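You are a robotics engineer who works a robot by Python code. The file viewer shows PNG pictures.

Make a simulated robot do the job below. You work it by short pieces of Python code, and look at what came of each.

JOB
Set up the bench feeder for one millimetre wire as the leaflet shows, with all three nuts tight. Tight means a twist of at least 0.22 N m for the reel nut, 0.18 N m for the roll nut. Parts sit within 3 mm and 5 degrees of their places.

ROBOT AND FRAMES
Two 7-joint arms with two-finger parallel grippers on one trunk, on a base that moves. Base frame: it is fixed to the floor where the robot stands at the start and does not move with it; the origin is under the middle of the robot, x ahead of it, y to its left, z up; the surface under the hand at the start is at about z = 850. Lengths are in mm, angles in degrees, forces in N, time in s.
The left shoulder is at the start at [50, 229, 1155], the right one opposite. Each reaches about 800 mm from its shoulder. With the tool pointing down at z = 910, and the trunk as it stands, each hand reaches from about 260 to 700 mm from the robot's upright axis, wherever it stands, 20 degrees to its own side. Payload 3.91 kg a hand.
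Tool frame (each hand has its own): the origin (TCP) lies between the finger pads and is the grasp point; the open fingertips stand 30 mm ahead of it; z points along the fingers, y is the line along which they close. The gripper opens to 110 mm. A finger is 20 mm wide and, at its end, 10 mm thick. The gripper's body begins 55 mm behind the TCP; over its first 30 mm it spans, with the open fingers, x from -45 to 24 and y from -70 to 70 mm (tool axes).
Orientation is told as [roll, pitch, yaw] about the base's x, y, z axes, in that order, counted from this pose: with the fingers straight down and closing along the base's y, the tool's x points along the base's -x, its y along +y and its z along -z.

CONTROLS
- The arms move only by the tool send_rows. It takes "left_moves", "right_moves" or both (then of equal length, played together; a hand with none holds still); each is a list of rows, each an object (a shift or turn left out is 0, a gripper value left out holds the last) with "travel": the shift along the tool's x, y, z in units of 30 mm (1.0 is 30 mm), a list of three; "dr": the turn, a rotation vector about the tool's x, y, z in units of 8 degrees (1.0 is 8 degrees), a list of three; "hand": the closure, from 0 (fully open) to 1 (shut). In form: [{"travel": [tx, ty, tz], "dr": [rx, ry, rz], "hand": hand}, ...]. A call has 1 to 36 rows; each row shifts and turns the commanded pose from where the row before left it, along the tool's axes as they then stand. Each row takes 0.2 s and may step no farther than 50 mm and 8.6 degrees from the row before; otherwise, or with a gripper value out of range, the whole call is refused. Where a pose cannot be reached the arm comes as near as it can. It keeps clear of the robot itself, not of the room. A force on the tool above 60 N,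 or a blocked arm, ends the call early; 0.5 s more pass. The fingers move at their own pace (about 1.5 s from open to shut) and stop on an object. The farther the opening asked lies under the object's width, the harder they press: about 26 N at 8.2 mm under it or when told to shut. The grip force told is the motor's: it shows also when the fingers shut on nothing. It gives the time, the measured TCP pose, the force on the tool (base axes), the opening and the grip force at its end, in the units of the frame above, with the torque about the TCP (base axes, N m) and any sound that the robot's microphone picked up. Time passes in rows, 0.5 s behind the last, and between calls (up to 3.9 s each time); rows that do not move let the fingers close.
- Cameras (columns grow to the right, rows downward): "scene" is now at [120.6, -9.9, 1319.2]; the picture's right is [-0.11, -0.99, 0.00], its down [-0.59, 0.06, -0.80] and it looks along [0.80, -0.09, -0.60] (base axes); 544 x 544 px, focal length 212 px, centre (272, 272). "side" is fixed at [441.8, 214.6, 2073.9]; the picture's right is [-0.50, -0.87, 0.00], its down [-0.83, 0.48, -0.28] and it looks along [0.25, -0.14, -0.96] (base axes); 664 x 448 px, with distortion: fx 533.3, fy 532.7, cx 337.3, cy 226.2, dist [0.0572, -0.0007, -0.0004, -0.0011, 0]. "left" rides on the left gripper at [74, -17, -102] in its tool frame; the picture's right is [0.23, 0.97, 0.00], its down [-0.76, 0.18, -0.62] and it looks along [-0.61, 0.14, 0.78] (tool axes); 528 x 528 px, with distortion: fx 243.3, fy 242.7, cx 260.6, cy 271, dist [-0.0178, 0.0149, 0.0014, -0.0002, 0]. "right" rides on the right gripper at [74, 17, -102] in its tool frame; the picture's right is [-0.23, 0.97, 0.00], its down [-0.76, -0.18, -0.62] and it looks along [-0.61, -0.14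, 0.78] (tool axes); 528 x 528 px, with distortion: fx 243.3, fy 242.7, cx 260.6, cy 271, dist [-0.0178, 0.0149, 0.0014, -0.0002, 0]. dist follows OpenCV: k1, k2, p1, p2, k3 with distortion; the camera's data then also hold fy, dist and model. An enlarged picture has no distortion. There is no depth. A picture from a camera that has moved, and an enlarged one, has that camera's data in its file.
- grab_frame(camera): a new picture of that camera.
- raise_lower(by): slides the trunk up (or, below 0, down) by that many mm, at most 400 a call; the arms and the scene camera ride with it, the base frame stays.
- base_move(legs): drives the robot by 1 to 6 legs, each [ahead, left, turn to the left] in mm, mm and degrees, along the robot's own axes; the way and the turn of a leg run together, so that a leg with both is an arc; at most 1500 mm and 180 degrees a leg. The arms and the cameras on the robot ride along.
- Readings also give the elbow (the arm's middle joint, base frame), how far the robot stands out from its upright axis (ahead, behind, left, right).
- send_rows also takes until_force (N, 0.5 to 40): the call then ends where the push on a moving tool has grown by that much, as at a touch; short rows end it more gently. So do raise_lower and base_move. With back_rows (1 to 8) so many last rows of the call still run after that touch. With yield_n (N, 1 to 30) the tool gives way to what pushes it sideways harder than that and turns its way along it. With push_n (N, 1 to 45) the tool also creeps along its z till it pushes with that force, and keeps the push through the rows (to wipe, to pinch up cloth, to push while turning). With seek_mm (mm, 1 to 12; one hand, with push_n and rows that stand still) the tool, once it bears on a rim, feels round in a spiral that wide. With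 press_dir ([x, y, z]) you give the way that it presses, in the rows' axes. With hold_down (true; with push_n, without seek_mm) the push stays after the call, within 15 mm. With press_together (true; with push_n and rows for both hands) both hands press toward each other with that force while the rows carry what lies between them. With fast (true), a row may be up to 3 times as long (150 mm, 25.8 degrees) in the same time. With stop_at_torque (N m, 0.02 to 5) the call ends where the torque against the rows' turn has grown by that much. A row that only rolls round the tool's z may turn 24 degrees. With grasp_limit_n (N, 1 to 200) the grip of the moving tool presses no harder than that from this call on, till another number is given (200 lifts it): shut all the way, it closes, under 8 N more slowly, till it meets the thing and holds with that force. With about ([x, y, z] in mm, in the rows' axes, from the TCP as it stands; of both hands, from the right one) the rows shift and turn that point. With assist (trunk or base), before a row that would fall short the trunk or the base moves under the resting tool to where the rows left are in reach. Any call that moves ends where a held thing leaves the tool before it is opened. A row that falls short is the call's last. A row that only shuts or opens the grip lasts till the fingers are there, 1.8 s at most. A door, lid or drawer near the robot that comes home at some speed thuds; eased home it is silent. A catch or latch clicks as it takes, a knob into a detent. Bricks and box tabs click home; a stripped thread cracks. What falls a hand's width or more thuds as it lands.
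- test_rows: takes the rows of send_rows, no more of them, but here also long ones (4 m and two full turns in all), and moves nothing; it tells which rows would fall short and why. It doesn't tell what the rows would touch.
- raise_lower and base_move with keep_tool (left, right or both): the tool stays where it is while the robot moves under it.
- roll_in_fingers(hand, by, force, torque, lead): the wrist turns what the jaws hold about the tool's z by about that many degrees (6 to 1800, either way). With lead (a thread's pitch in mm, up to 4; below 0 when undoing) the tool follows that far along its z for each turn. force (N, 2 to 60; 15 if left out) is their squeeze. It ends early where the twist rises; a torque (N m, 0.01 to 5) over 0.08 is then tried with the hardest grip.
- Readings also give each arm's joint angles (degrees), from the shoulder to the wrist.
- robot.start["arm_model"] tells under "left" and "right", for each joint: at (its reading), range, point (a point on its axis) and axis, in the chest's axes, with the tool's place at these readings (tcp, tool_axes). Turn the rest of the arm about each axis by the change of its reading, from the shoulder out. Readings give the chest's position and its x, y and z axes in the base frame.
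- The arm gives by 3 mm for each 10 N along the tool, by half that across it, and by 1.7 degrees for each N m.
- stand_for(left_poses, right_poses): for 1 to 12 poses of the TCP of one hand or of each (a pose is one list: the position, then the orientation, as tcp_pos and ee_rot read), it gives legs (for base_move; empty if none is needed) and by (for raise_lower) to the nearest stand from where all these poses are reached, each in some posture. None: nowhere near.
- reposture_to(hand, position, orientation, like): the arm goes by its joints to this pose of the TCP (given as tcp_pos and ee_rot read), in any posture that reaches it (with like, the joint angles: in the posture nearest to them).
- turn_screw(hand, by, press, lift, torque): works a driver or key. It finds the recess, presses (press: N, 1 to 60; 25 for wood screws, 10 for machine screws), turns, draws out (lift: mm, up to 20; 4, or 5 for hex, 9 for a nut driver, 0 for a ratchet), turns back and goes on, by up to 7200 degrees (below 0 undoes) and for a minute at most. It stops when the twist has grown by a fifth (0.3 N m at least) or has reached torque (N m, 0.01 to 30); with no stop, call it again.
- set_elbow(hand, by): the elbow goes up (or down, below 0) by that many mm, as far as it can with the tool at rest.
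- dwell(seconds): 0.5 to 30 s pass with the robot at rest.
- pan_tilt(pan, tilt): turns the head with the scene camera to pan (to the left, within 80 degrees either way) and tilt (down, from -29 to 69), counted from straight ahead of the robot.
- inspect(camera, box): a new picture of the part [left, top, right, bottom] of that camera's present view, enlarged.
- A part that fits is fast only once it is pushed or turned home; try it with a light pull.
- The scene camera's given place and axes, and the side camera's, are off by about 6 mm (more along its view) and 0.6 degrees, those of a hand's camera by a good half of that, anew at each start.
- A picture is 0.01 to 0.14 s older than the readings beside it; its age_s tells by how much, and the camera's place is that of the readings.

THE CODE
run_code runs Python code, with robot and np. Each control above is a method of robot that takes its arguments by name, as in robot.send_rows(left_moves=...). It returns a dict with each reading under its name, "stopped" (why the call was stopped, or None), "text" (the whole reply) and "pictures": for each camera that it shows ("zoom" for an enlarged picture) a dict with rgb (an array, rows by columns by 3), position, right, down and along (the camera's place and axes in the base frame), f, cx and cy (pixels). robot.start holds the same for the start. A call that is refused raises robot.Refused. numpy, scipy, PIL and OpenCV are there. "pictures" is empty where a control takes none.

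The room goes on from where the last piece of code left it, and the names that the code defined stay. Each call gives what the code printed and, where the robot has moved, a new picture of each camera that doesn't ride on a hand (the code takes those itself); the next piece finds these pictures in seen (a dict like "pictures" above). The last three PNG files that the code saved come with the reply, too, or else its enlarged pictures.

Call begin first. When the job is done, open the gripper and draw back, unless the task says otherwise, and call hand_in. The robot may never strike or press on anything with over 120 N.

Request:
begin()

```text
The code runs in /workdir/runs/start0.
clock: 0.0
left_tcp_pos: [416.1, 12.6, 1158.3]
left_ee_rot: [0.0, 0.0, 0.2]
left_wrist_force: [0.6, 0.2, 0.6]
left_wrist_torque: [-0.01, -0.01, -0.02]
left_finger_gap: 109.9
left_gripper_force: 0.2
left_joint angles: [120.9, 15.5, -93.9, 87.9, 119.5, -95.5, 72.9]
left_elbow: [313.4, 294.5, 1307.8]
right_tcp_pos: [430.2, -388.8, 1163.5]
right_ee_rot: [-0.1, -0.1, -0.1]
right_wrist_force: [-0.1, 0.6, 0.0]
right_wrist_torque: [0.01, 0.0, -0.04]
right_finger_gap: 110.3
right_gripper_force: 0.1
right_joint angles: [101.5, -21.3, 68.2, 90.8, 77.8, 115.2, 105.6]
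right_elbow: [343.8, -133.1, 1220.3]
trunk travel left (down, up): [-375.0, 128.0]
robot x, y, heading: [-2.4, 1.6, 0.1]
stands out: [475.0, 295.0, 351.0, 459.0]
chest position: [-0.1, 0.1, 1155.6]
chest axes: [[1.0, 0.0, 0.0], [0.0, 1.0, 0.0], [0.0, 0.0, 1.0]]
head pan, tilt: [-6.2, 36.6]
at 0 s; pictures: scene, side
```

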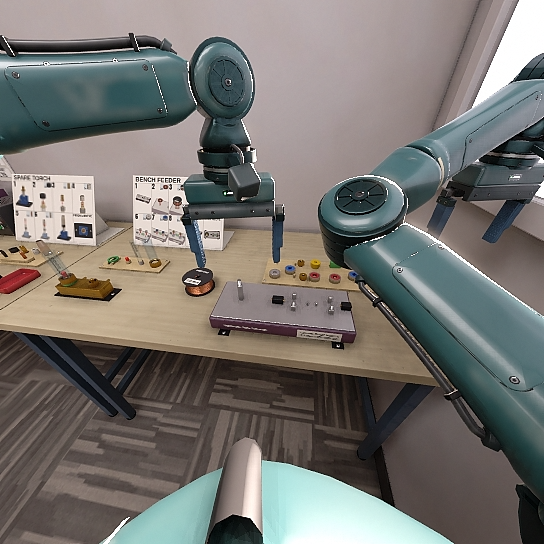

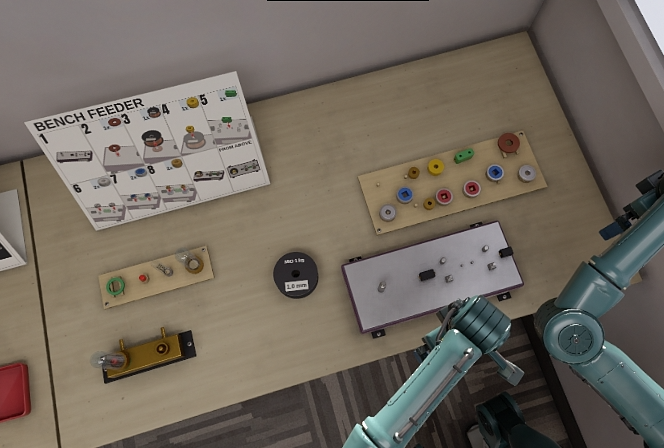

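```python
from PIL import Image
import os
print(robot.start.keys())
def save(p,name):
    Image.fromarray(np.asarray(p['rgb']).astype(np.uint8)).save(name)
r=robot.inspect(camera='side',box=[20,60,280,240]); print(r['text']); save(r['pictures']['zoom'],'a.png'); print(r['pictures']['zoom']['rgb'].shape)
r=robot.inspect(camera='side',box=[350,115,560,245]); save(r['pictures']['zoom'],'b.png')
r=robot.inspect(camera='side',box=[330,205,540,345]); save(r['pictures']['zoom'],'c.png')
print(robot.start['arm_model'])
```

```text
dict_keys(['stopped', 'text', 'clock', 'left_tcp_pos', 'left_ee_rot', 'left_wrist_force', 'left_wrist_torque', 'left_finger_gap', 'left_gripper_force', 'left_joint angles', 'left_elbow', 'right_tcp_pos', 'right_ee_rot', 'right_wrist_force', 'right_wrist_torque', 'right_finger_gap', 'right_gripper_force', 'right_joint angles', 'right_elbow', 'trunk travel left (down, up)', 'robot x, y, heading', 'stands out', 'chest position', 'chest axes', 'head pan, tilt', 'pictures', 'arm_model'])
2.49 times; it has an f, cx and cy of its own
(447, 664, 3)
{'left': {'at': [120.85, 15.5, -93.94, 87.87, 119.53, -95.46, 72.87], 'range': [[-66.0, 170.0], [-23.0, 147.0], [-147.0, 147.0], [2.0, 144.0], [-164.0, 164.0], [-115.0, 115.0], [-172.0, 172.0]], 'point': [[50.0, 164.6, 0.0], [50.0, 229.0, 0.0], [126.9, 253.9, 46.0], [311.7, 292.6, 154.8], [356.4, 207.4, 173.8], [416.5, 13.5, 193.4], [416.5, 13.4, 138.4]], 'axis': [[0.0, -1.0, 0.0], [-0.5129, 0.0, 0.8585], [-0.8272, -0.2673, -0.4942], [0.4959, 0.0663, -0.8659], [-0.2947, 0.9508, -0.096], [-0.9552, -0.2961, -0.0005], [-0.0007, 0.0007, 1.0]], 'slides': [False, False, False, False, False, False, False], 'tcp': [416.6, 13.3, 3.4], 'tool_axes': [[-1.0, -0.0016, -0.0007], [-0.0016, 1.0, -0.0007], [0.0007, -0.0007, -1.0]]},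 'right': {'at': [101.49, -21.25, 68.23, 90.83, 77.83, 115.16, 105.6], 'range': [[-66.0, 170.0], [-23.0, 147.0], [-147.0, 147.0], [2.0, 144.0], [-164.0, 164.0], [-115.0, 115.0], [-172.0, 172.0]], 'point': [[50.0, -164.6, 0.0], [50.0, -229.0, 0.0], [134.9, -195.3, 17.3], [338.2, -133.9, 66.2], [379.9, -210.5, 111.1], [429.4, -388.2, 198.3], [429.5, -388.3, 143.3]], 'axis': [[0.0, -1.0, 0.0], [0.1992, 0.0, -0.98], [0.9133, 0.3625, 0.1856], [0.3167, -0.3456, -0.8833], [0.2427, -0.8707, 0.4277], [0.9631, 0.2692, 0.0014], [0.0021, -0.0023, -1.0]], 'slides': [False, False, False, False, False, False, False], 'tcp': [429.8, -388.6, 8.3], 'tool_axes': [[-1.0, -0.0003, -0.0021], [-0.0003, 1.0, -0.0023], [0.0021, -0.0023, -1.0]]}}
at 0 s; pictures: a.png, b.png, c.png
```

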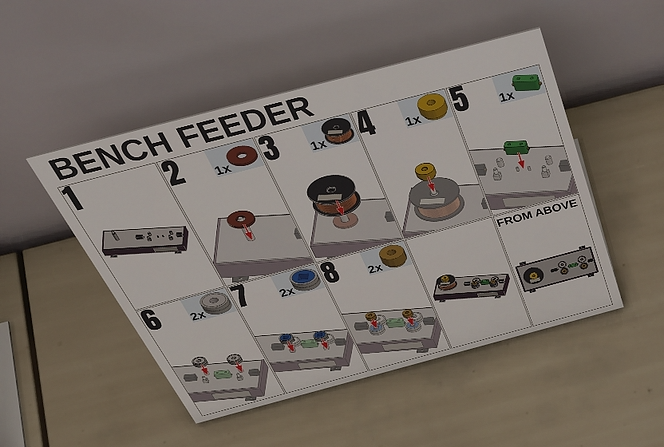

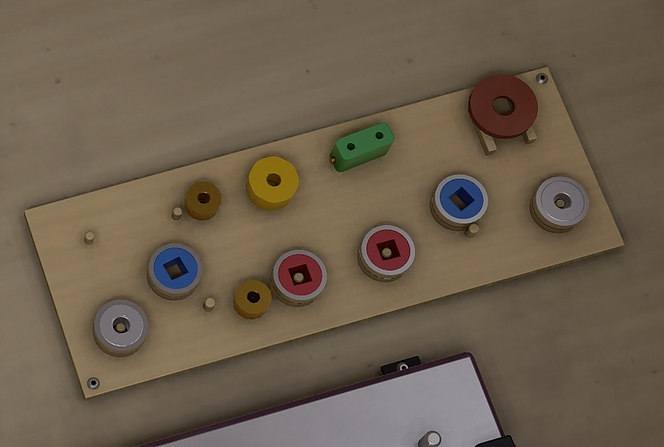

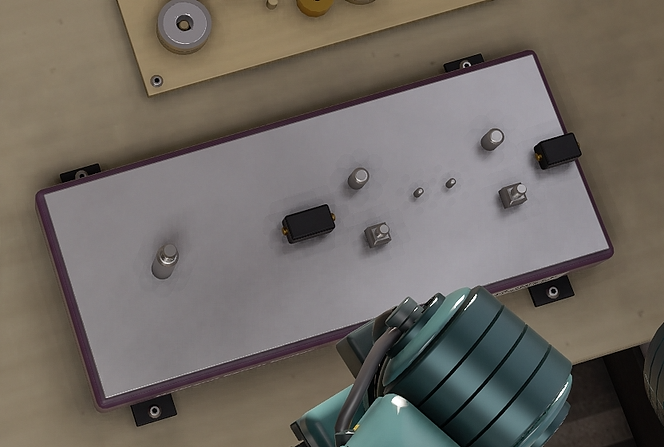

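```python
r=robot.inspect(camera='side',box=[90,90,190,180]); save(r['pictures']['zoom'],'a.png')
r=robot.inspect(camera='side',box=[170,80,270,190]); save(r['pictures']['zoom'],'b.png')
r=robot.inspect(camera='side',box=[80,150,200,230]); save(r['pictures']['zoom'],'c.png')
```

```text
at 0 s; pictures: a.png, b.png, c.png
```

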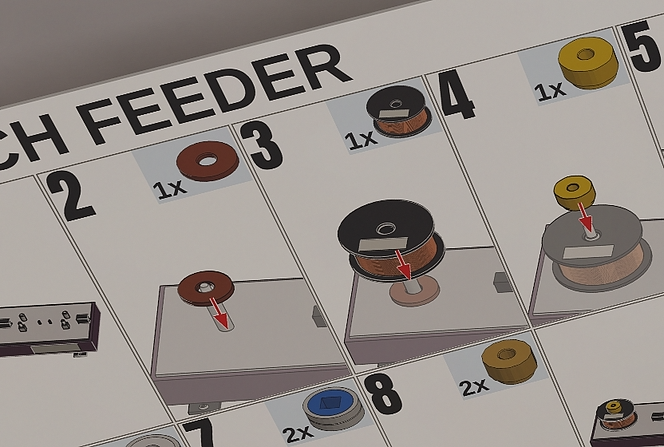

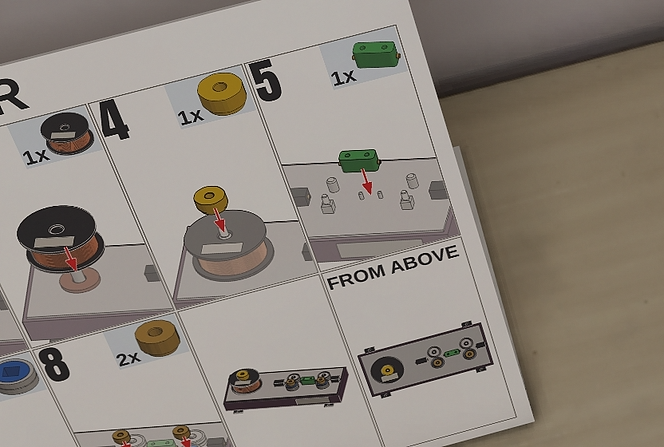

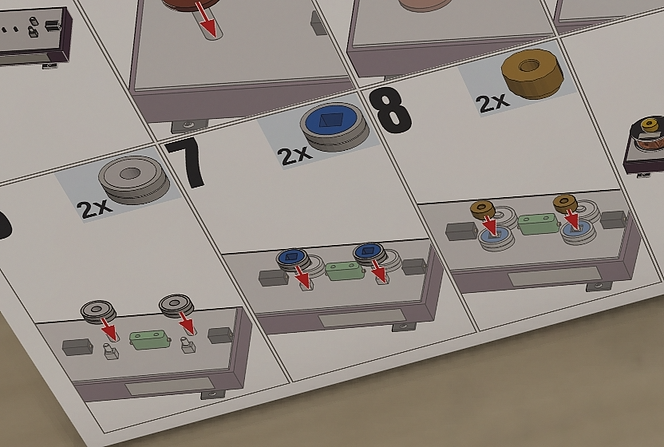

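```python
r=robot.inspect(camera='scene',box=[280,290,360,360]); save(r['pictures']['zoom'],'a.png')
r=robot.grab_frame(camera='left'); save(r['pictures']['left'],'b.png'); print({k:v for k,v in r['pictures']['left'].items() if k!='rgb'})
r=robot.grab_frame(camera='right'); save(r['pictures']['right'],'c.png'); print(r['text'])
```

```text
{'position': array([ 342.8,   -4.4, 1258.8]), 'right': array([-2.288e-01,  9.735e-01, -2.000e-04]), 'down': array([0.7611, 0.179 , 0.6235]), 'along': array([ 0.607 ,  0.1424, -0.7818]), 'f': 243.3, 'cx': 260.6, 'cy': 271.0, 'fy': 242.7, 'dist': array([-0.0178,  0.0149,  0.0014, -0.0002,  0.    ]), 'model': 'radial', 'age_s': 0.036}
taken
at 0 s; pictures: a.png, b.png, c.png
```

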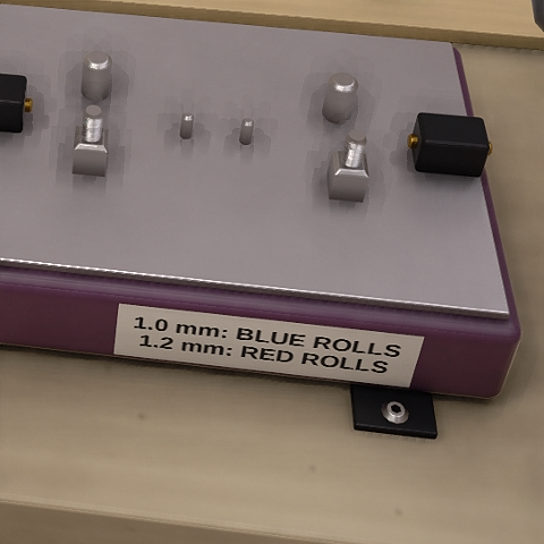

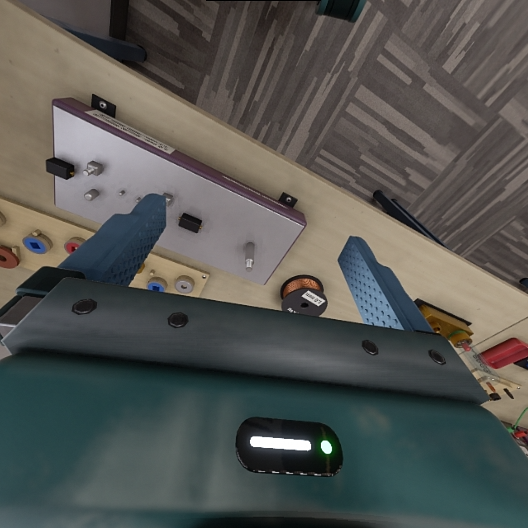

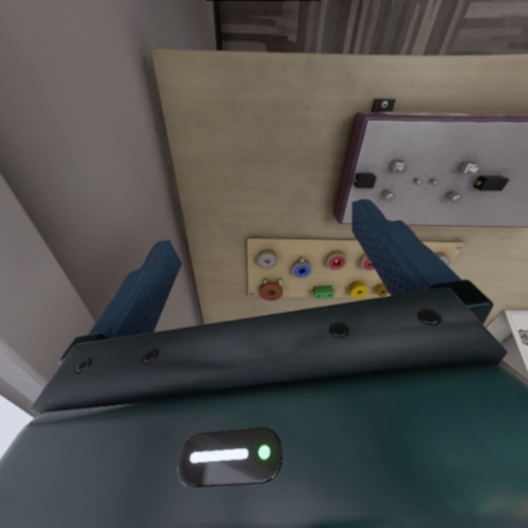

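```python
import cv2
from scipy.spatial.transform import Rotation as Rot
from scipy.optimize import least_squares
np.set_printoptions(precision=2,suppress=True,linewidth=160)
R0=np.diag([-1.,1,-1])
def rpy2R(r): return Rot.from_euler('xyz',r,degrees=True).as_matrix()@R0
def R2rpy(R): return Rot.from_matrix(R@R0.T).as_euler('xyz',degrees=True)
def camK(p):
    return np.array([[p['f'],0,p['cx']],[0,p.get('fy',p['f']),p['cy']],[0,0,1.]])
def camD(p):
    d=p.get('dist',None)
    return np.zeros(5) if d is None else np.array(d,float)
def camR(p): return np.array([p['right'],p['down'],p['along']],float).T
def ray(p,uv):
    n=cv2.undistortPoints(np.array([[uv]],float),camK(p),camD(p))[0,0]
    d=camR(p)@np.array([n[0],n[1],1.]); return np.array(p['position'],float),d/np.linalg.norm(d)
def onz(p,uv,z):
    o,d=ray(p,uv); return o+d*(z-o[2])/d[2]
def proj(p,X):
    X=np.atleast_2d(np.array(X,float)); Xc=(X-np.array(p['position']))@camR(p)
    return cv2.projectPoints(Xc,np.zeros(3),np.zeros(3),camK(p),camD(p))[0][:,0]
def tri(obs):
    A=np.zeros((3,3));b=np.zeros(3)
    for p,uv in obs:
        o,d=ray(p,uv);M=np.eye(3)-np.outer(d,d);A+=M;b+=M@o
    X=np.linalg.solve(A,b)
    return X,[np.linalg.norm(np.cross(X-ray(p,uv)[0],ray(p,uv)[1])) for p,uv in obs]
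S0=robot.start['pictures']['side'];C0=robot.start['pictures']['scene']
for n,a,b in [('spindle top',(383,284),(240,282)),('reel top',(296,274),(197,276)),('blueL',(405,194),(289,268)),('feeder fl',(363,331),(210,316)),('feeder fr',(523,282),(355,331))]:
    print(n,tri([(S0,a),(C0,b)]))
r=robot.inspect(camera='scene',box=[170,250,370,350]); save(r['pictures']['zoom'],'a.png')
r=robot.inspect(camera='side',box=[215,145,270,190]); save(r['pictures']['zoom'],'b.png')
r=robot.inspect(camera='side',box=[260,240,330,310]); save(r['pictures']['zoom'],'c.png')
```

```text
spindle top (array([569.26,  29.17, 956.95]), [np.float64(1.193660462899089), np.float64(1.193660462899007)])
reel top (array([693.21, 176.41, 894.37]), [np.float64(1.3651889310554943), np.float64(1.3651889310553673)])
blueL (array([ 738.79, -140.87,  870.9 ]), [np.float64(1.462819951628769), np.float64(1.4628199516288893)])
feeder fl (array([509.57, 110.87, 898.64]), [np.float64(0.9487024360005829), np.float64(0.9487024360005148)])
feeder fr (array([ 426.45, -249.69,  894.78]), [np.float64(2.2558881610439596), np.float64(2.2558881610436825)])
at 0 s; pictures: a.png, b.png, c.png
```

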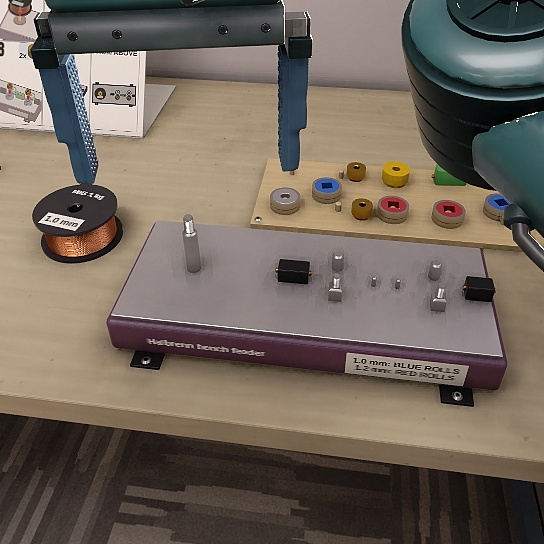

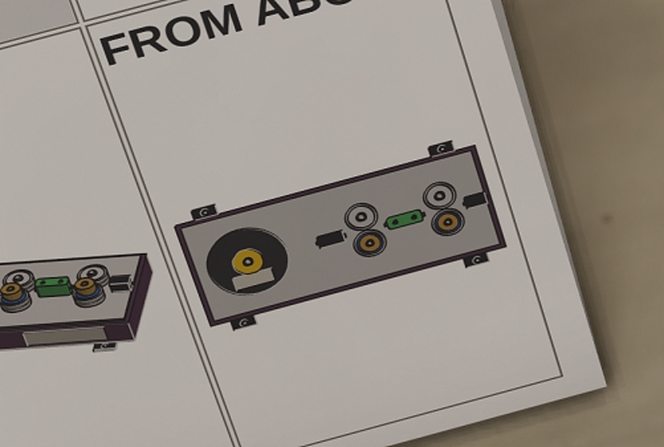

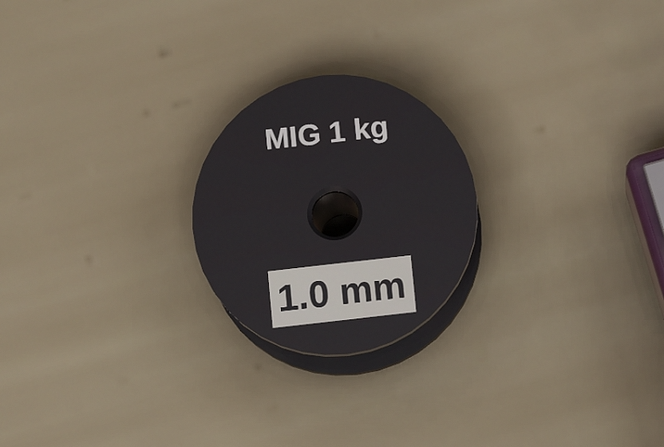

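```python
for n,a in [('back right',(527,31)),('front right',(641,280)),('front mid',(300,378)),('front left',(62,446))]:
    print(n,onz(S0,a,850))
for n,a in [('front right',(437,386)),('front',(200,355)),('front left',(0,329))]:
    print(n,onz(C0,a,850))
print('legs',onz(C0,(362,458),0),onz(C0,(130,416),0))
parts={'greyL':(388,212),'blueL':(405,194),'nutA':(414,172),'nutB':(430,203),'yellow':(436,166),'green':(463,155),'washer':(509,143),'blueR':(495,172),'greyR':(527,173),'red1':(444,196),'red2':(472,188)}
P0={k:onz(S0,v,872) for k,v in parts.items()}
for k,v in P0.items(): print(k,v)
fe={'spindle':(381,288),'pinL':(444,260),'sqL':(449,279),'pinR':(485,249),'sqR':(492,266),'g1':(462,265),'g2':(472,262)}
for k,v in fe.items(): print(k,onz(S0,v,905))
r=robot.inspect(camera='right',box=[230,220,400,320]); save(r['pictures']['zoom'],'a.png')
r=robot.inspect(camera='left',box=[40,130,210,250]); save(r['pictures']['zoom'],'b.png')
r=robot.inspect(camera='scene',box=[270,280,544,544]); save(r['pictures']['zoom'],'c.png')
poses=[list(P0[k]+[0,0,25])+[0,0,-13] for k in ['greyL','blueL','yellow','washer','greyR']]+[[569,29,960,0,0,-13],[500,-220,930,0,0,-13]]
print(robot.stand_for(right_poses=poses)['text'])
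print(robot.stand_for(left_poses=poses)['text'])
```

```text
back right [ 972.43 -667.54  850.  ]
front right [ 298.13 -503.54  850.  ]
front mid [493.69 279.25 850.  ]
front left [625.01 771.44 850.  ]
front right [ 300.73 -386.99  850.  ]
front [430.97 132.48 850.  ]
front left [569.61 687.36 850.  ]
legs [ 355.36 -468.7     0.  ] [660.63 710.32   0.  ]
greyL [720.18 -83.31 872.  ]
blueL [ 738.63 -142.07  872.  ]
nutA [ 775.85 -190.73  872.  ]
nutB [ 689.75 -181.51  872.  ]
yellow [ 762.54 -245.17  872.  ]
green [ 754.12 -317.56  872.  ]
washer [ 724.69 -431.86  872.  ]
blueR [ 678.58 -359.34  872.  ]
greyR [ 638.28 -423.81  872.  ]
red1 [ 688.05 -219.88  872.  ]
red2 [ 671.84 -288.76  872.  ]
spindle [569.44  30.23 905.  ]
pinL [ 553.61 -124.87  905.  ]
sqL [ 511.98 -110.84  905.  ]
pinR [ 529.32 -218.41  905.  ]
sqR [ 489.35 -209.75  905.  ]
g1 [ 524.17 -153.34  905.  ]
g2 [ 518.86 -176.44  905.  ]
legs: [[225.0, 0.0, 0.0]]
by: 0.0
legs: [[75.0, -75.0, 0.0], [0.0, 0.0, -90.0]]
by: -100.0
at 0 s; pictures: scene, side, a.png, b.png, c.png
```

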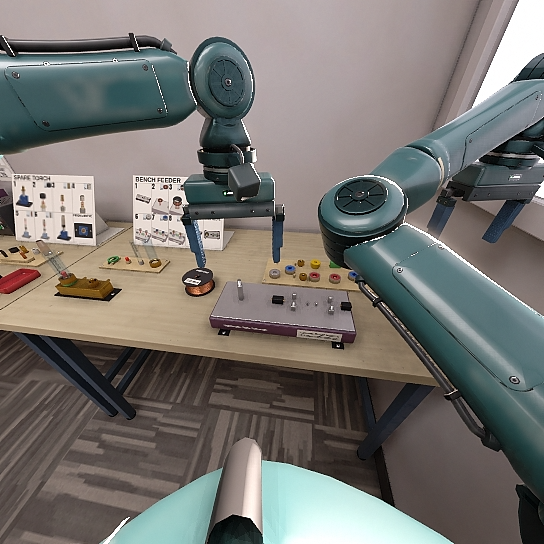

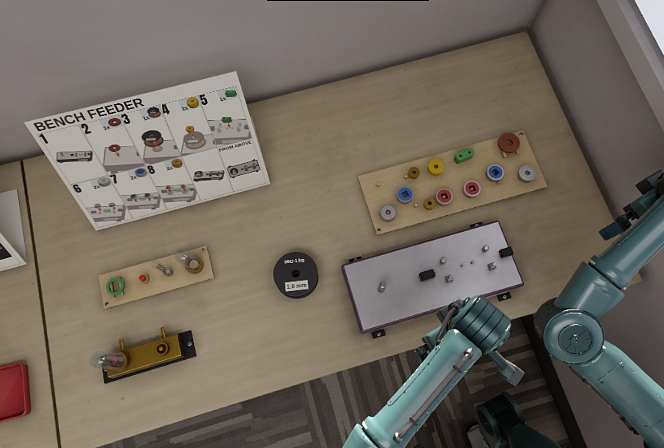

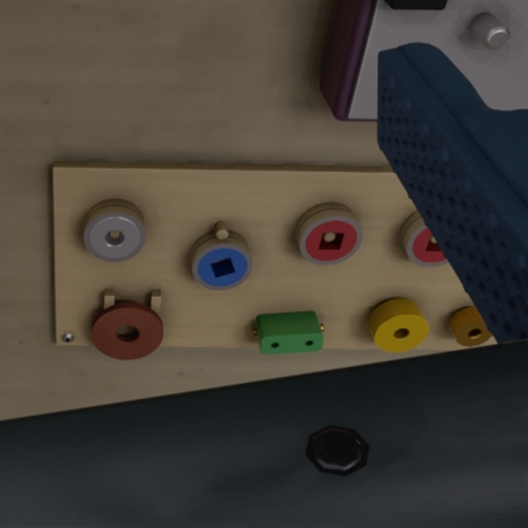

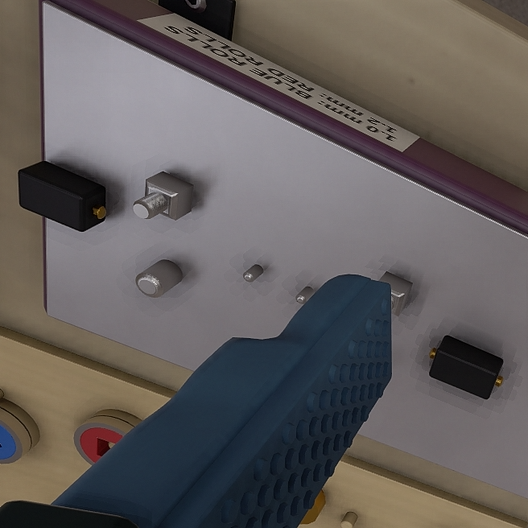

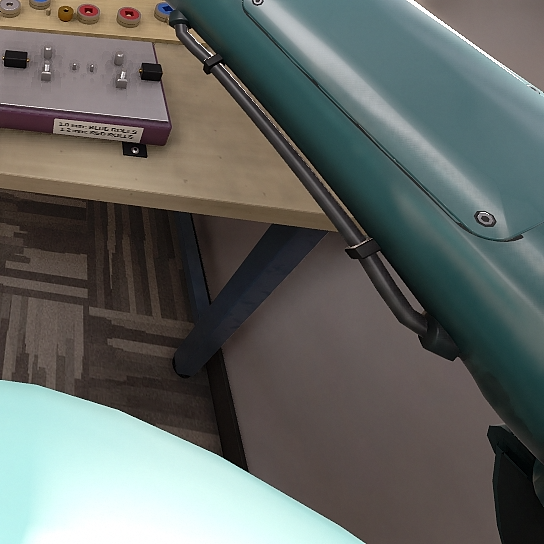

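```python
ST=dict(robot.start)
def upd(r):
    for k,v in r.items():
        if k not in('pictures',): ST[k]=v
    return r
def pose(h): return np.array(ST[h+'_tcp_pos'],float),rpy2R(ST[h+'_ee_rot'])
def brief(h,r=None):
    r=r or ST
    print(h[0].upper(),'t=%.1f'%r['clock'],'pos',np.array(r[h+'_tcp_pos']),'rot',np.array(r[h+'_ee_rot']),'F',np.array(r[h+'_wrist_force']),'T',np.array(r[h+'_wrist_torque']),'gap',r[h+'_finger_gap'],'gf',r[h+'_gripper_force'],'| stop:',r['stopped'])
def mkrows(p0,Ra,p1,Rb,step=30,astep=7,n=None):
    rv=Rot.from_matrix(Ra.T@Rb).as_rotvec()
    if n is None: n=max(1,int(np.ceil(np.linalg.norm(p1-p0)/step)),int(np.ceil(np.degrees(np.linalg.norm(rv))/astep)))
    rows=[];R=Ra.copy()
    for i in range(n):
        rows.append({'travel':[float(x) for x in R.T@((p1-p0)/n)/30],'dr':[float(x) for x in np.degrees(rv)/n/8]})
        R=R@Rot.from_rotvec(rv/n).as_matrix()
    return rows
def send(h,rows,q=False,**kw):
    r=upd(robot.send_rows(**{h+'_moves':rows},**kw))
    if not q: brief(h)
    return r
def tgt(h,pos,rpy):
    p0,Ra=pose(h)
    p1=p0.copy() if pos is None else np.array([p0[i] if pos[i] is None else pos[i] for i in range(3)],float)
    Rb=Ra if rpy is None else (np.array(rpy) if np.ndim(rpy)==2 else rpy2R(rpy))
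    return p0,Ra,p1,Rb
def test(h,pos=None,rpy=None):
    p0,Ra,p1,Rb=tgt(h,pos,rpy)
    return robot.test_rows(**{h+'_moves':mkrows(p0,Ra,p1,Rb,40,8)[:36]})['text']
def go(h,pos=None,rpy=None,step=30,astep=7,hand=None,q=False,settle=1,**kw):
    p0,Ra,p1,Rb=tgt(h,pos,rpy)
    rows=mkrows(p0,Ra,p1,Rb,step,astep)
    if hand is not None: rows[0]['hand']=float(hand)
    rows+= [{'travel':[0,0,0]}]*settle
    while rows:
        r=send(h,rows[:36],q=True,**kw); rows=rows[36:]
        if r['stopped']: break
    if not q or r['stopped']: brief(h)
    return r
def grip(h,gap,**kw):
    return send(h,[{'hand':float(np.clip(1-gap/110,0,1))},{},{}],**kw)
r=upd(robot.base_move(legs=[[160,0,0]])); print(r['text'])
```

```text
clock: 1.7
left_tcp_pos: [575.3, 13.3, 1157.7]
left_ee_rot: [0.0, 0.0, 0.2]
left_wrist_force: [-0.1, 0.2, 0.0]
left_wrist_torque: [0.01, 0.01, 0.0]
left_finger_gap: 109.9
left_gripper_force: 0.0
left_joint angles: [120.9, 15.5, -93.9, 87.9, 119.5, -95.5, 72.9]
left_elbow: [470.9, 292.7, 1306.9]
right_tcp_pos: [588.8, -388.7, 1162.5]
right_ee_rot: [-0.1, -0.1, -0.1]
right_wrist_force: [0.9, -0.8, -0.4]
right_wrist_torque: [-0.01, -0.01, 0.0]
right_finger_gap: 110.3
right_gripper_force: 0.1
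right_joint angles: [101.5, -21.2, 68.2, 90.8, 77.8, 115.2, 105.6]
right_elbow: [496.9, -133.6, 1219.0]
trunk travel left (down, up): [-375.0, 128.0]
robot x, y, heading: [162.1, 0.8, -0.0]
stands out: [475.0, 295.0, 351.0, 459.0]
chest position: [159.2, 0.3, 1154.6]
chest axes: [[1.0, 0.0, -0.0005], [0.0, 1.0, 0.0], [0.0005, 0.0, 1.0]]
head pan, tilt: [-6.2, 36.6]
at 2 s; pictures: scene, side
```

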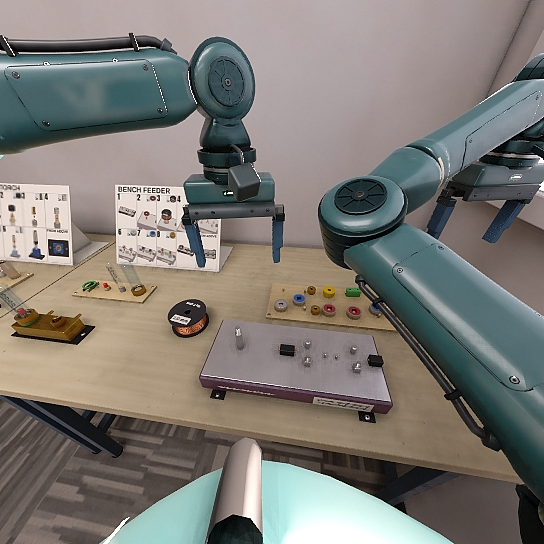

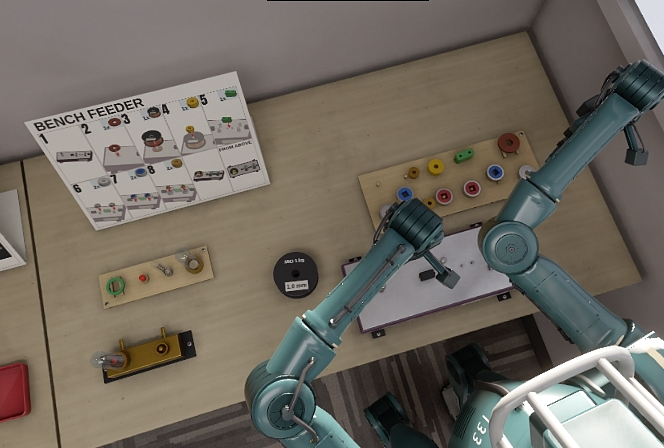

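```python
AM=robot.start['arm_model']
def fk(h,q,full=False):
    m=AM[h];R=np.eye(3);t=np.zeros(3);pts=[]
    for i in range(7):
        a=np.array(m['axis'][i]);a=a/np.linalg.norm(a);p=np.array(m['point'][i])
        pts.append(R@p+t)
        Ri=Rot.from_rotvec(a*np.radians(q[i]-m['at'][i])).as_matrix()
        t=t+R@(p-Ri@p);R=R@Ri
    C=np.array(ST['chest axes']).T;c=np.array(ST['chest position'])
    P=c+C@(R@np.array(m['tcp'])+t);RR=C@R@np.array(m['tool_axes']).T
    if full: return P,RR,[c+C@x for x in pts]
    return P,RR
def ik(h,pos,rpy,q0,w=0.02,elbow=None):
    Rb=rpy2R(rpy);rg=np.array(AM[h]['range'])
    def f(q):
        P,R,pts=fk(h,q,True)
        e=[P-pos,Rot.from_matrix(R@Rb.T).as_rotvec()*300,w*(q-q0)]
        if elbow is not None: e.append(0.02*(pts[3]-elbow))
        return np.concatenate(e)
    s=least_squares(f,np.clip(q0,rg[:,0]+4,rg[:,1]-4),bounds=(rg[:,0]+3,rg[:,1]-3))
    P,R,pts=fk(h,s.x,True)
    return s.x,np.linalg.norm(s.fun[:6]),pts[3]
for h in('left','right'):
    print(fk(h,ST[h+'_joint angles'],True))
rng=np.random.default_rng(0)
for h,pos in [('right',[690,-300,950]),('right',[520,-170,960]),('left',[690,176,900]),('left',[569,30,960])]:
    rg=np.array(AM[h]['range']);print(h,pos)
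    out=[]
    for i in range(25):
        q,e,el=ik(h,np.array(pos,float),[0,0,-14],rng.uniform(rg[:,0],rg[:,1]),w=0.002)
        if e<1: out.append((q,el,np.minimum(q-rg[:,0],rg[:,1]-q).min()))
    for q,el,m in sorted(out,key=lambda x:-x[2])[:6]: print('  ',q.round(),el.round(),round(m))
print(test('right',[725,-432,920],[0,0,-14]))
print(test('right',[489,-210,950],[0,0,-14]))
```

```text
(array([ 575.65,   13.62, 1158.23]), array([[-1., -0.,  0.],
       [-0.,  1., -0.],
       [-0., -0., -1.]]), [array([ 209.2 ,  164.9 , 1154.57]), array([ 209.2 ,  229.3 , 1154.57]), array([ 286.08,  254.2 , 1200.6 ]), array([ 470.84,  292.9 , 1309.48]), array([ 515.46,  207.67, 1328.54]), array([ 575.39,   13.73, 1348.23]), array([ 575.44,   13.66, 1293.23])])
(array([ 588.83, -388.52, 1162.9 ]), array([[-1.,  0.,  0.],
       [ 0.,  1., -0.],
       [-0., -0., -1.]]), [array([ 209.2 , -164.3 , 1154.57]), array([ 209.2 , -228.7 , 1154.57]), array([ 294.13, -195.08, 1171.85]), array([ 497.5 , -133.85, 1220.71]), array([ 539.18, -210.45, 1265.63]), array([ 588.62, -388.14, 1352.9 ]), array([ 588.66, -388.23, 1297.9 ])])
right [690, -300, 950]
   [ 100.   48. -108.   82.  -82.   81. -133.] [ 430. -444. 1186.] 34
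   [  82.   48.  -81.   82.  -96.   93. -133.] [ 428. -447. 1128.] 22
   [  74.   47.  -68.   82. -102.   98. -134.] [ 428. -442. 1100.] 17
   [  65.   43.  -54.   82.   69. -105.   44.] [ 429. -430. 1067.] 10
   [  59.   39.  -42.   82.   61. -111.   41.] [ 430. -414. 1040.] 4
   [120. -17. 144.  82.  48.  57. 156.] [ 477. -152. 1292.] 3
right [520, -170, 960]
   [ 113.   47. -117.  125.   97.  -73.   88.] [ 421. -442. 1233.] 19
   [ 106.   48. -109.  125.   95.  -78.   88.] [ 422. -448. 1209.] 19
   [ 95.  50. -97. 125.  91. -86.  89.] [ 423. -454. 1171.] 19
   [ 86.  50. -87. 125.  88. -92.  89.] [ 422. -454. 1142.] 19
   [ 119.   44. -124.  125.  -80.   68.  -93.] [ 420. -432. 1258.] 19
   [-56. 139.  50. 125. -77.  64. -94.] [ 418. -421. 1280.] 8
left [690, 176, 900]
   [ 100.   30. -118.   82.  103.  -69.   33.] [ 484.  369. 1193.] 29
   [ 101.   30. -119.   82.  -76.   68. -147.] [ 484.  367. 1197.] 25
   [ 73.  33. -76.  82.  75. -93.  33.] [ 470.  381. 1081.] 22
   [ 108.   25. -131.   82.  -66.   61. -150.] [ 486.  348. 1229.] 16
   [  53.   22.  -41.   82.   48. -112.   22.] [452. 331. 990.] 3
   [ 114.   19. -144.   82.  -53.   53. -155.] [ 487.  319. 1260.] 3
left [569, 30, 960]
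   [  98.   21. -100.  103.  -84.   82. -113.] [ 504.  321. 1191.] 33
   [ 95.  21. -96. 103.  93. -85.  67.] [ 505.  323. 1176.] 30
   [ 113.   16. -117.  103.  -72.   67. -116.] [ 492.  298. 1263.] 30
   [ 120.   12. -125.  103.  116.  -59.   60.] [ 481.  278. 1296.] 22
   [ 82.  21. -82. 103.  84. -97.  67.] [ 503.  322. 1117.] 18
   [ 130.    3. -138.  103.  -47.   47. -130.] [ 456.  230. 1343.] 9
every row is in reach
right hand would fall short: row 1, 2, 3, 4, 5, 6, 7, 8 (row 1: joint 2, 6 at its end (1 is at the shoulder); short by 19.0 mm and 1.0 degrees; another posture of the arm reaches the last pose; with assist the robot looks for a place from which the rows are in reach)
at 2 s; pictures: scene, side
```

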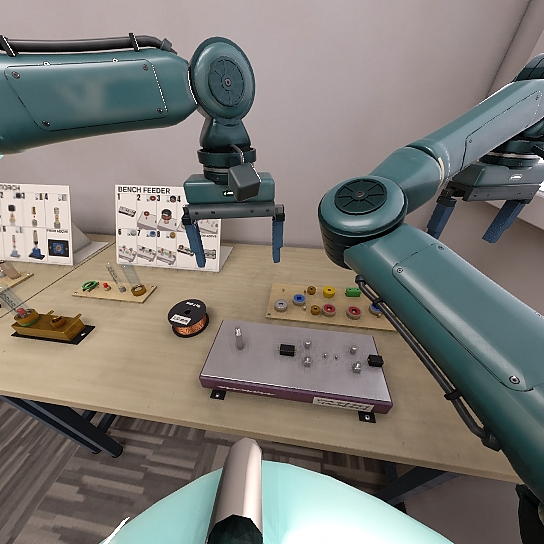

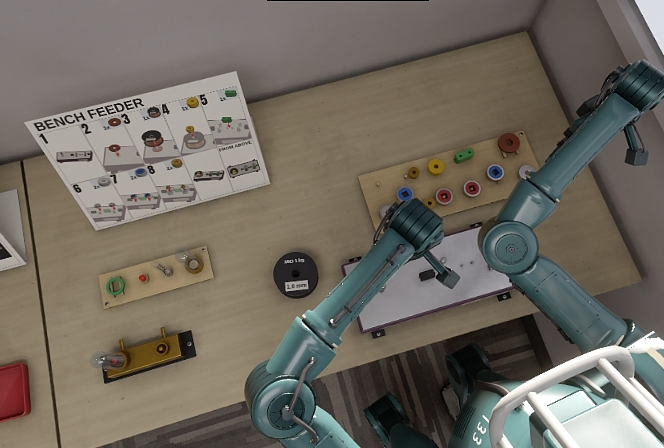

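```python
print(onz(C0,(376,462),0),onz(C0,(381.8,501.7),0))
print(onz(S0,(538,352),0),onz(S0,(548,385),0))
r=upd(robot.pan_tilt(pan=-55,tilt=25)); print(list(r['pictures'].keys()))
r=robot.grab_frame(camera='scene'); C1=r['pictures']['scene']; save(C1,'a.png')
r=robot.inspect(camera='side',box=[464,0,664,300]); save(r['pictures']['zoom'],'b.png')
r=robot.grab_frame(camera='right'); save(r['pictures']['right'],'c.png'); RC=r['pictures']['right']
```

```text
[ 334.28 -528.04    0.  ] [ 209.77 -488.5    -0.  ]
[ 169.64 -498.51    0.  ] [  56.31 -459.7     0.  ]
[]
at 3 s; pictures: scene, side, a.png, b.png, c.png
```

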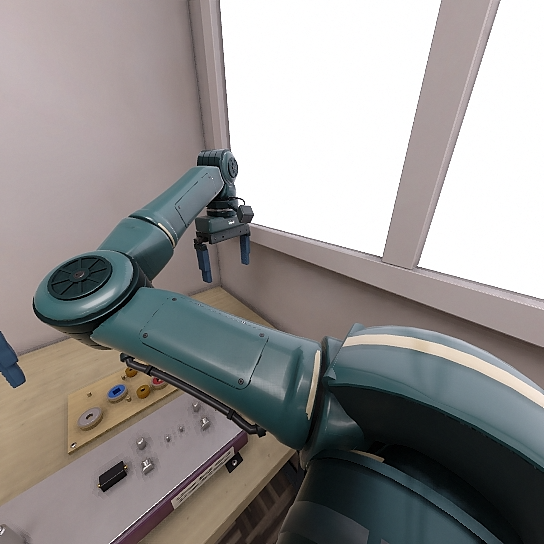

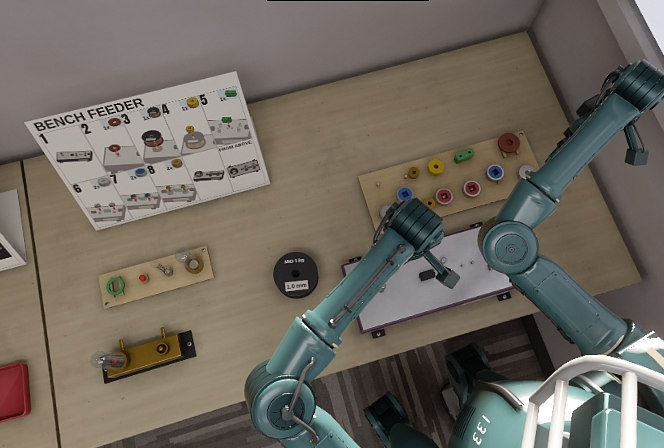

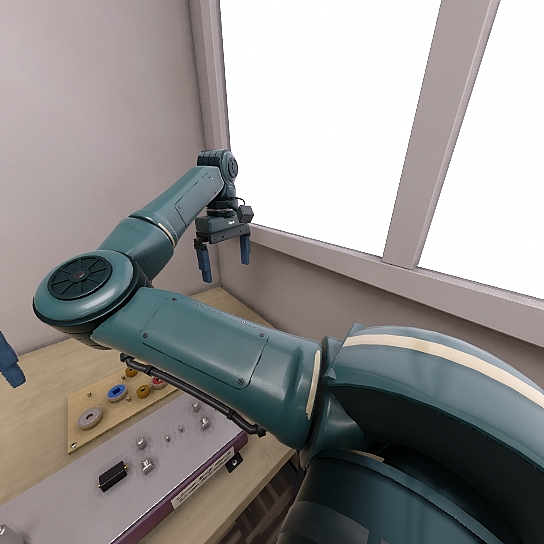

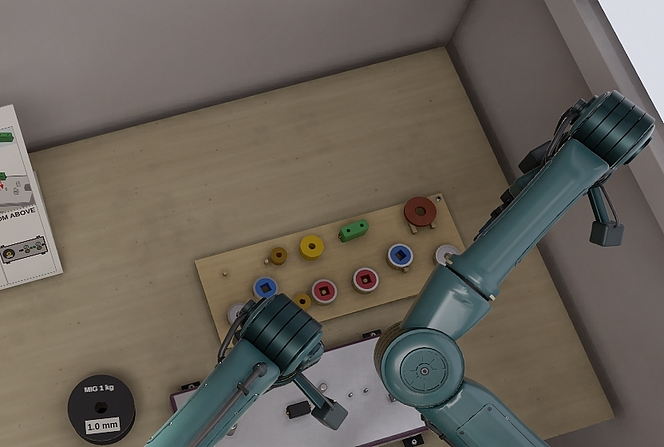

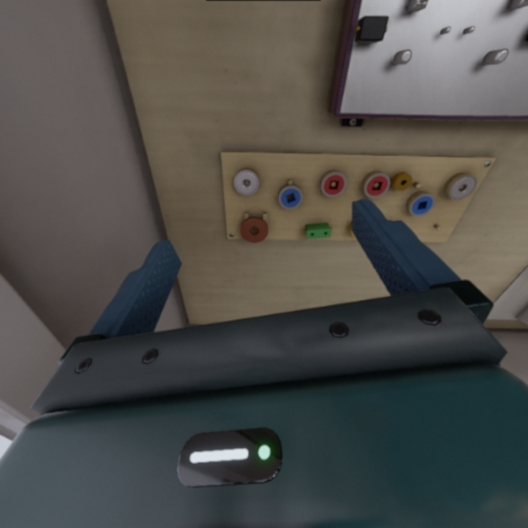

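```python
upd(robot.pan_tilt(pan=-20,tilt=45))
go('left',[600,230,1130],[0,0,-14])
r=upd(robot.base_move(legs=[[30,60,0]])); print(r['text'])
def wall(p): # distance of a point from the sill plane
    return (p[1]+505+0.245*(p[0]-330))/1.03
q0=np.array(ST['right_joint angles'])
for seed in ([115,35,-125,100,95,-70,60],[115,35,-125,100,-75,65,-120]):
    q,e,el=ik('right',np.array([600,-230,1130.]),[0,0,-14],np.array(seed,float),w=0.02)
    print(q,e,el)
    for s in np.linspace(0,1,11):
        P,R,pts=fk('right',q0+(q-q0)*s,True); print('   ',P.round(),R[:,2],pts[3].round(),pts[5].round(),round(wall(pts[3])),round(wall(P)))
```

```text
L t=6.9 pos [ 602.4  228.1 1129.4] rot [  0.1  -0.1 -14.2] F [-0.2 -0.2  0.5] T [-0.04  0.02  0.01] gap 109.9 gf 0.0 | stop: None
clock: 8.4
left_tcp_pos: [632.1, 286.7, 1130.7]
left_ee_rot: [-0.1, -0.1, -14.1]
left_wrist_force: [0.0, 0.6, 0.3]
left_wrist_torque: [-0.02, -0.01, 0.01]
left_finger_gap: 109.9
left_gripper_force: 0.1
left_joint angles: [116.7, 48.4, -95.2, 99.3, 110.0, -101.6, 38.1]
left_elbow: [438.1, 507.7, 1253.8]
right_tcp_pos: [618.2, -329.7, 1163.5]
right_ee_rot: [-0.2, -0.1, -0.1]
right_wrist_force: [0.6, -0.4, 0.5]
right_wrist_torque: [0.01, 0.03, 0.02]
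right_finger_gap: 110.3
right_gripper_force: 0.1
right_joint angles: [101.4, -21.3, 68.3, 90.9, 77.9, 115.1, 105.6]
right_elbow: [526.1, -75.8, 1222.3]
trunk travel left (down, up): [-376.0, 127.0]
robot x, y, heading: [190.6, 59.7, -0.1]
stands out: [490.0, 295.0, 513.0, 458.0]
chest position: [188.4, 59.1, 1154.8]
chest axes: [[1.0, -0.0007, -0.0002], [0.0007, 1.0, -0.0004], [0.0002, 0.0004, 1.0]]
head pan, tilt: [-20.1, 44.9]
[ 136.07   57.28 -117.65  105.25  115.76  -95.99   57.36] 0.00402766638780495 [ 371.31 -421.21 1279.93]
    [ 618. -330. 1162.] [ 0. -0. -1.] [ 527.  -75. 1220.] [ 618. -329. 1352.] 464 239
    [ 577. -448. 1302.] [ 0.2  -0.6  -0.78] [ 530. -113. 1246.] [ 539. -334. 1449.] 428 114
    [ 475. -489. 1474.] [ 0.08 -0.97 -0.23] [ 527. -150. 1268.] [ 460. -305. 1518.] 391 50
    [ 352. -422. 1626.] [-0.25 -0.9   0.36] [ 518. -187. 1288.] [ 400. -251. 1557.] 354 86
    [ 272. -264. 1714.] [-0.52 -0.4   0.76] [ 506. -222. 1303.] [ 370. -188. 1570.] 316 221
    [ 282.  -78. 1718.] [-0.49  0.28  0.82] [ 490. -258. 1314.] [ 375. -132. 1561.] 278 403
    [ 379.   58. 1645.] [-0.16  0.81  0.57] [ 472. -293. 1319.] [ 408.  -95. 1537.] 240 559
    [ 515.   94. 1519.] [0.28 0.95 0.1 ] [ 450. -327. 1319.] [ 462.  -88. 1500.] 201 625
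    [ 622.   27. 1371.] [ 0.54  0.73 -0.43] [ 426. -361. 1312.] [ 520. -112. 1452.] 163 586
    [ 652. -100. 1233.] [ 0.43  0.33 -0.84] [ 400. -393. 1299.] [ 570. -163. 1392.] 126 470
    [ 600. -230. 1130.] [ 0. -0. -1.] [ 371. -421. 1280.] [ 600. -230. 1320.] 91 331
[ 138.56   56.51 -120.95  105.24  -63.12   94.57 -123.33] 0.004119277253457468 [ 368.44 -419.02 1287.12]
    [ 618. -330. 1162.] [ 0. -0. -1.] [ 527.  -75. 1220.] [ 618. -329. 1352.] 464 239
    [ 521. -392. 1272.] [-0.08 -0.31 -0.95] [ 529. -112. 1247.] [ 537. -332. 1452.] 429 155
    [ 403. -390. 1362.] [-0.28 -0.47 -0.84] [ 526. -149. 1271.] [ 456. -301. 1521.] 392 129
    [ 299. -327. 1418.] [-0.51 -0.43 -0.75] [ 517. -185. 1292.] [ 395. -245. 1560.] 355 165
    [ 239. -226. 1437.] [-0.66 -0.25 -0.71] [ 504. -220. 1308.] [ 365. -180. 1572.] 318 249
    [ 240. -120. 1423.] [-0.68  0.01 -0.73] [ 488. -255. 1319.] [ 370. -122. 1562.] 280 352
    [ 298.  -43. 1385.] [-0.57  0.22 -0.79] [ 468. -290. 1325.] [ 405.  -85. 1536.] 242 441
    [ 391.  -16. 1334.] [-0.36  0.33 -0.87] [ 447. -325. 1325.] [ 460.  -79. 1499.] 203 489
    [ 489.  -47. 1273.] [-0.16  0.31 -0.94] [ 423. -358. 1319.] [ 520. -106. 1451.] 165 482
    [ 565. -126. 1205.] [-0.03  0.18 -0.98] [ 396. -390. 1307.] [ 570. -160. 1392.] 127 424
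    [ 600. -230. 1130.] [ 0. -0. -1.] [ 368. -419. 1287.] [ 600. -230. 1320.] 93 331
at 8 s; pictures: scene, side
```

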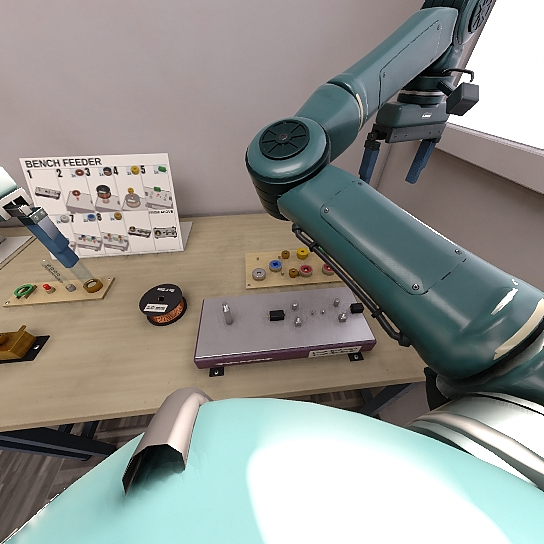

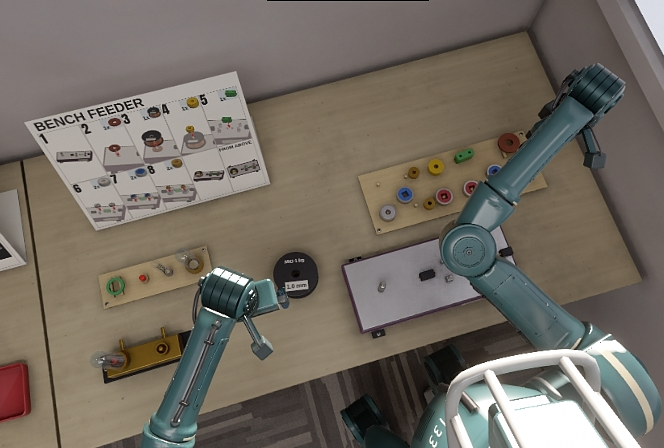

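```python
WP=[q0,np.array([98,-8,20,80,80,100,100.]),np.array([100,8,-25,75,85,50,90.]),np.array([108,25,-70,80,100,-20,75.]),np.array([122,42,-105,95,110,-70,62.]),np.array([135,48,-128,105,120,-82,55.])]
for a,b in zip(WP[:-1],WP[1:]):
    print(b)
    for s in np.linspace(0.25,1,4):
        P,R,pts=fk('right',a+(b-a)*s,True); print('   ',P.round(),R[:,2],pts[3].round(),pts[5].round(),round(wall(pts[3])),round(wall(P)))
```

```text
[ 98.  -8.  20.  80.  80. 100. 100.]
    [ 614. -367. 1220.] [ 0.05 -0.26 -0.96] [ 531.  -90. 1221.] [ 604. -318. 1403.] 451 201
    [ 605. -391. 1283.] [ 0.07 -0.51 -0.86] [ 535. -105. 1220.] [ 592. -295. 1446.] 437 176
    [ 594. -399. 1348.] [ 0.04 -0.72 -0.69] [ 538. -120. 1219.] [ 586. -262. 1479.] 424 165
    [ 584. -390. 1410.] [-0.01 -0.88 -0.47] [ 541. -134. 1216.] [ 587. -223. 1500.] 411 172
[100.   8. -25.  75.  85.  50.  90.]
    [ 568. -379. 1499.] [-0.06 -0.99 -0.09] [ 541. -151. 1220.] [ 579. -190. 1516.] 394 179
    [ 557. -336. 1579.] [-0.12 -0.94  0.31] [ 541. -169. 1223.] [ 580. -157. 1521.] 376 218
    [ 561. -267. 1639.] [-0.15 -0.74  0.65] [ 540. -187. 1225.] [ 588. -125. 1515.] 359 286
    [ 583. -181. 1670.] [-0.11 -0.43  0.89] [ 539. -205. 1226.] [ 605.  -99. 1500.] 341 374
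[108.  25. -70.  80. 100. -20.  75.]
    [ 605.  -76. 1676.] [-0.01  0.01  1.  ] [ 534. -224. 1234.] [ 608.  -78. 1486.] 321 482
    [ 646.   19. 1633.] [0.15 0.44 0.89] [ 527. -244. 1241.] [ 618.  -64. 1464.] 300 584
    [ 697.   81. 1547.] [0.33 0.74 0.59] [ 520. -264. 1246.] [ 633.  -60. 1436.] 279 656
    [ 745.   97. 1432.] [0.49 0.86 0.16] [ 511. -284. 1251.] [ 652.  -66. 1402.] 258 683
[ 122.   42. -105.   95.  110.  -70.   62.]
    [ 753.   81. 1352.] [ 0.53  0.83 -0.16] [ 497. -304. 1261.] [ 651.  -77. 1384.] 235 669
    [ 752.   40. 1273.] [ 0.53  0.7  -0.47] [ 482. -324. 1270.] [ 651.  -94. 1363.] 211 629
    [ 739.  -19. 1202.] [ 0.46  0.51 -0.73] [ 465. -344. 1276.] [ 651. -116. 1339.] 188 569
    [ 709.  -88. 1142.] [ 0.32  0.29 -0.9 ] [ 447. -363. 1279.] [ 649. -143. 1314.] 166 495
[ 135.   48. -128.  105.  120.  -82.   55.]
    [ 690. -113. 1123.] [ 0.24  0.21 -0.95] [ 436. -370. 1286.] [ 644. -153. 1303.] 157 467
    [ 668. -137. 1106.] [ 0.16  0.14 -0.98] [ 425. -377. 1292.] [ 638. -165. 1291.] 147 437
    [ 644. -162. 1090.] [ 0.06  0.08 -0.99] [ 414. -383. 1297.] [ 632. -177. 1279.] 138 408
    [ 618. -185. 1078.] [-0.04  0.03 -1.  ] [ 402. -390. 1301.] [ 625. -191. 1267.] 129 379
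at 8 s; pictures: none, as the robot has not moved
```

```python
for q in WP[1:]:
    P,R=fk('right',q)
    try:
        r=upd(robot.reposture_to(hand='right',position=[float(x) for x in P],orientation=[float(x) for x in R2rpy(R)],like=[float(x) for x in q]))
    except robot.Refused as e:
        print('refused',e);break
    brief('right');print(ST['right_joint angles'],ST['right_elbow'])
    if r['stopped'] or np.abs(np.array(ST['right_joint angles'])-q).max()>25: break
```

```text
R t=10.4 pos [ 584.2 -389.9 1411. ] rot [-61.8  -3.9  -2.9] F [0.9 0.  0.5] T [-0.01  0.    0.01] gap 110.3 gf 0.1 | stop: None
[97.6, -9.4, 21.6, 81.1, 78.6, 98.5, 99.9] [540.6, -128.0, 1217.8]
R t=12.4 pos [ 582.1 -181.6 1674.6] rot [-153.5    1.9  -18.6] F [-0.3  0.  -0.2] T [0.   0.02 0.02] gap 110.3 gf 0.0 | stop: None
[101.0, 8.0, -25.4, 74.2, 85.6, 50.3, 89.9] [536.8, -200.6, 1232.7]
R t=14.6 pos [ 745.    97.1 1433.2] rot [ 99.7 -17.3 -32.9] F [0.1 0.3 0.6] T [ 0.03  0.02 -0.02] gap 110.3 gf 0.0 | stop: None
[107.5, 24.9, -68.9, 80.2, 98.4, -20.8, 76.1] [509.7, -283.8, 1249.1]
R t=16.6 pos [ 709.   -90.7 1141.7] rot [ 20.9 -14.9 -13.1] F [-0.3 -0.1  0.2] T [ 0.02  0.03 -0.02] gap 110.3 gf 0.2 | stop: None
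[118.4, 43.1, -100.3, 95.5, 107.2, -72.2, 62.8] [452.9, -366.1, 1268.7]
R t=17.9 pos [ 618.4 -185.2 1081.4] rot [  1.8   2.4 -10.2] F [-0.7  0.3 -0.7] T [ 0.02 -0.01 -0.02] gap 110.3 gf 0.2 | stop: None
[132.2, 49.5, -123.6, 104.8, 118.2, -84.3, 56.0] [405.4, -394.0, 1290.4]
at 18 s; pictures: scene, side
```

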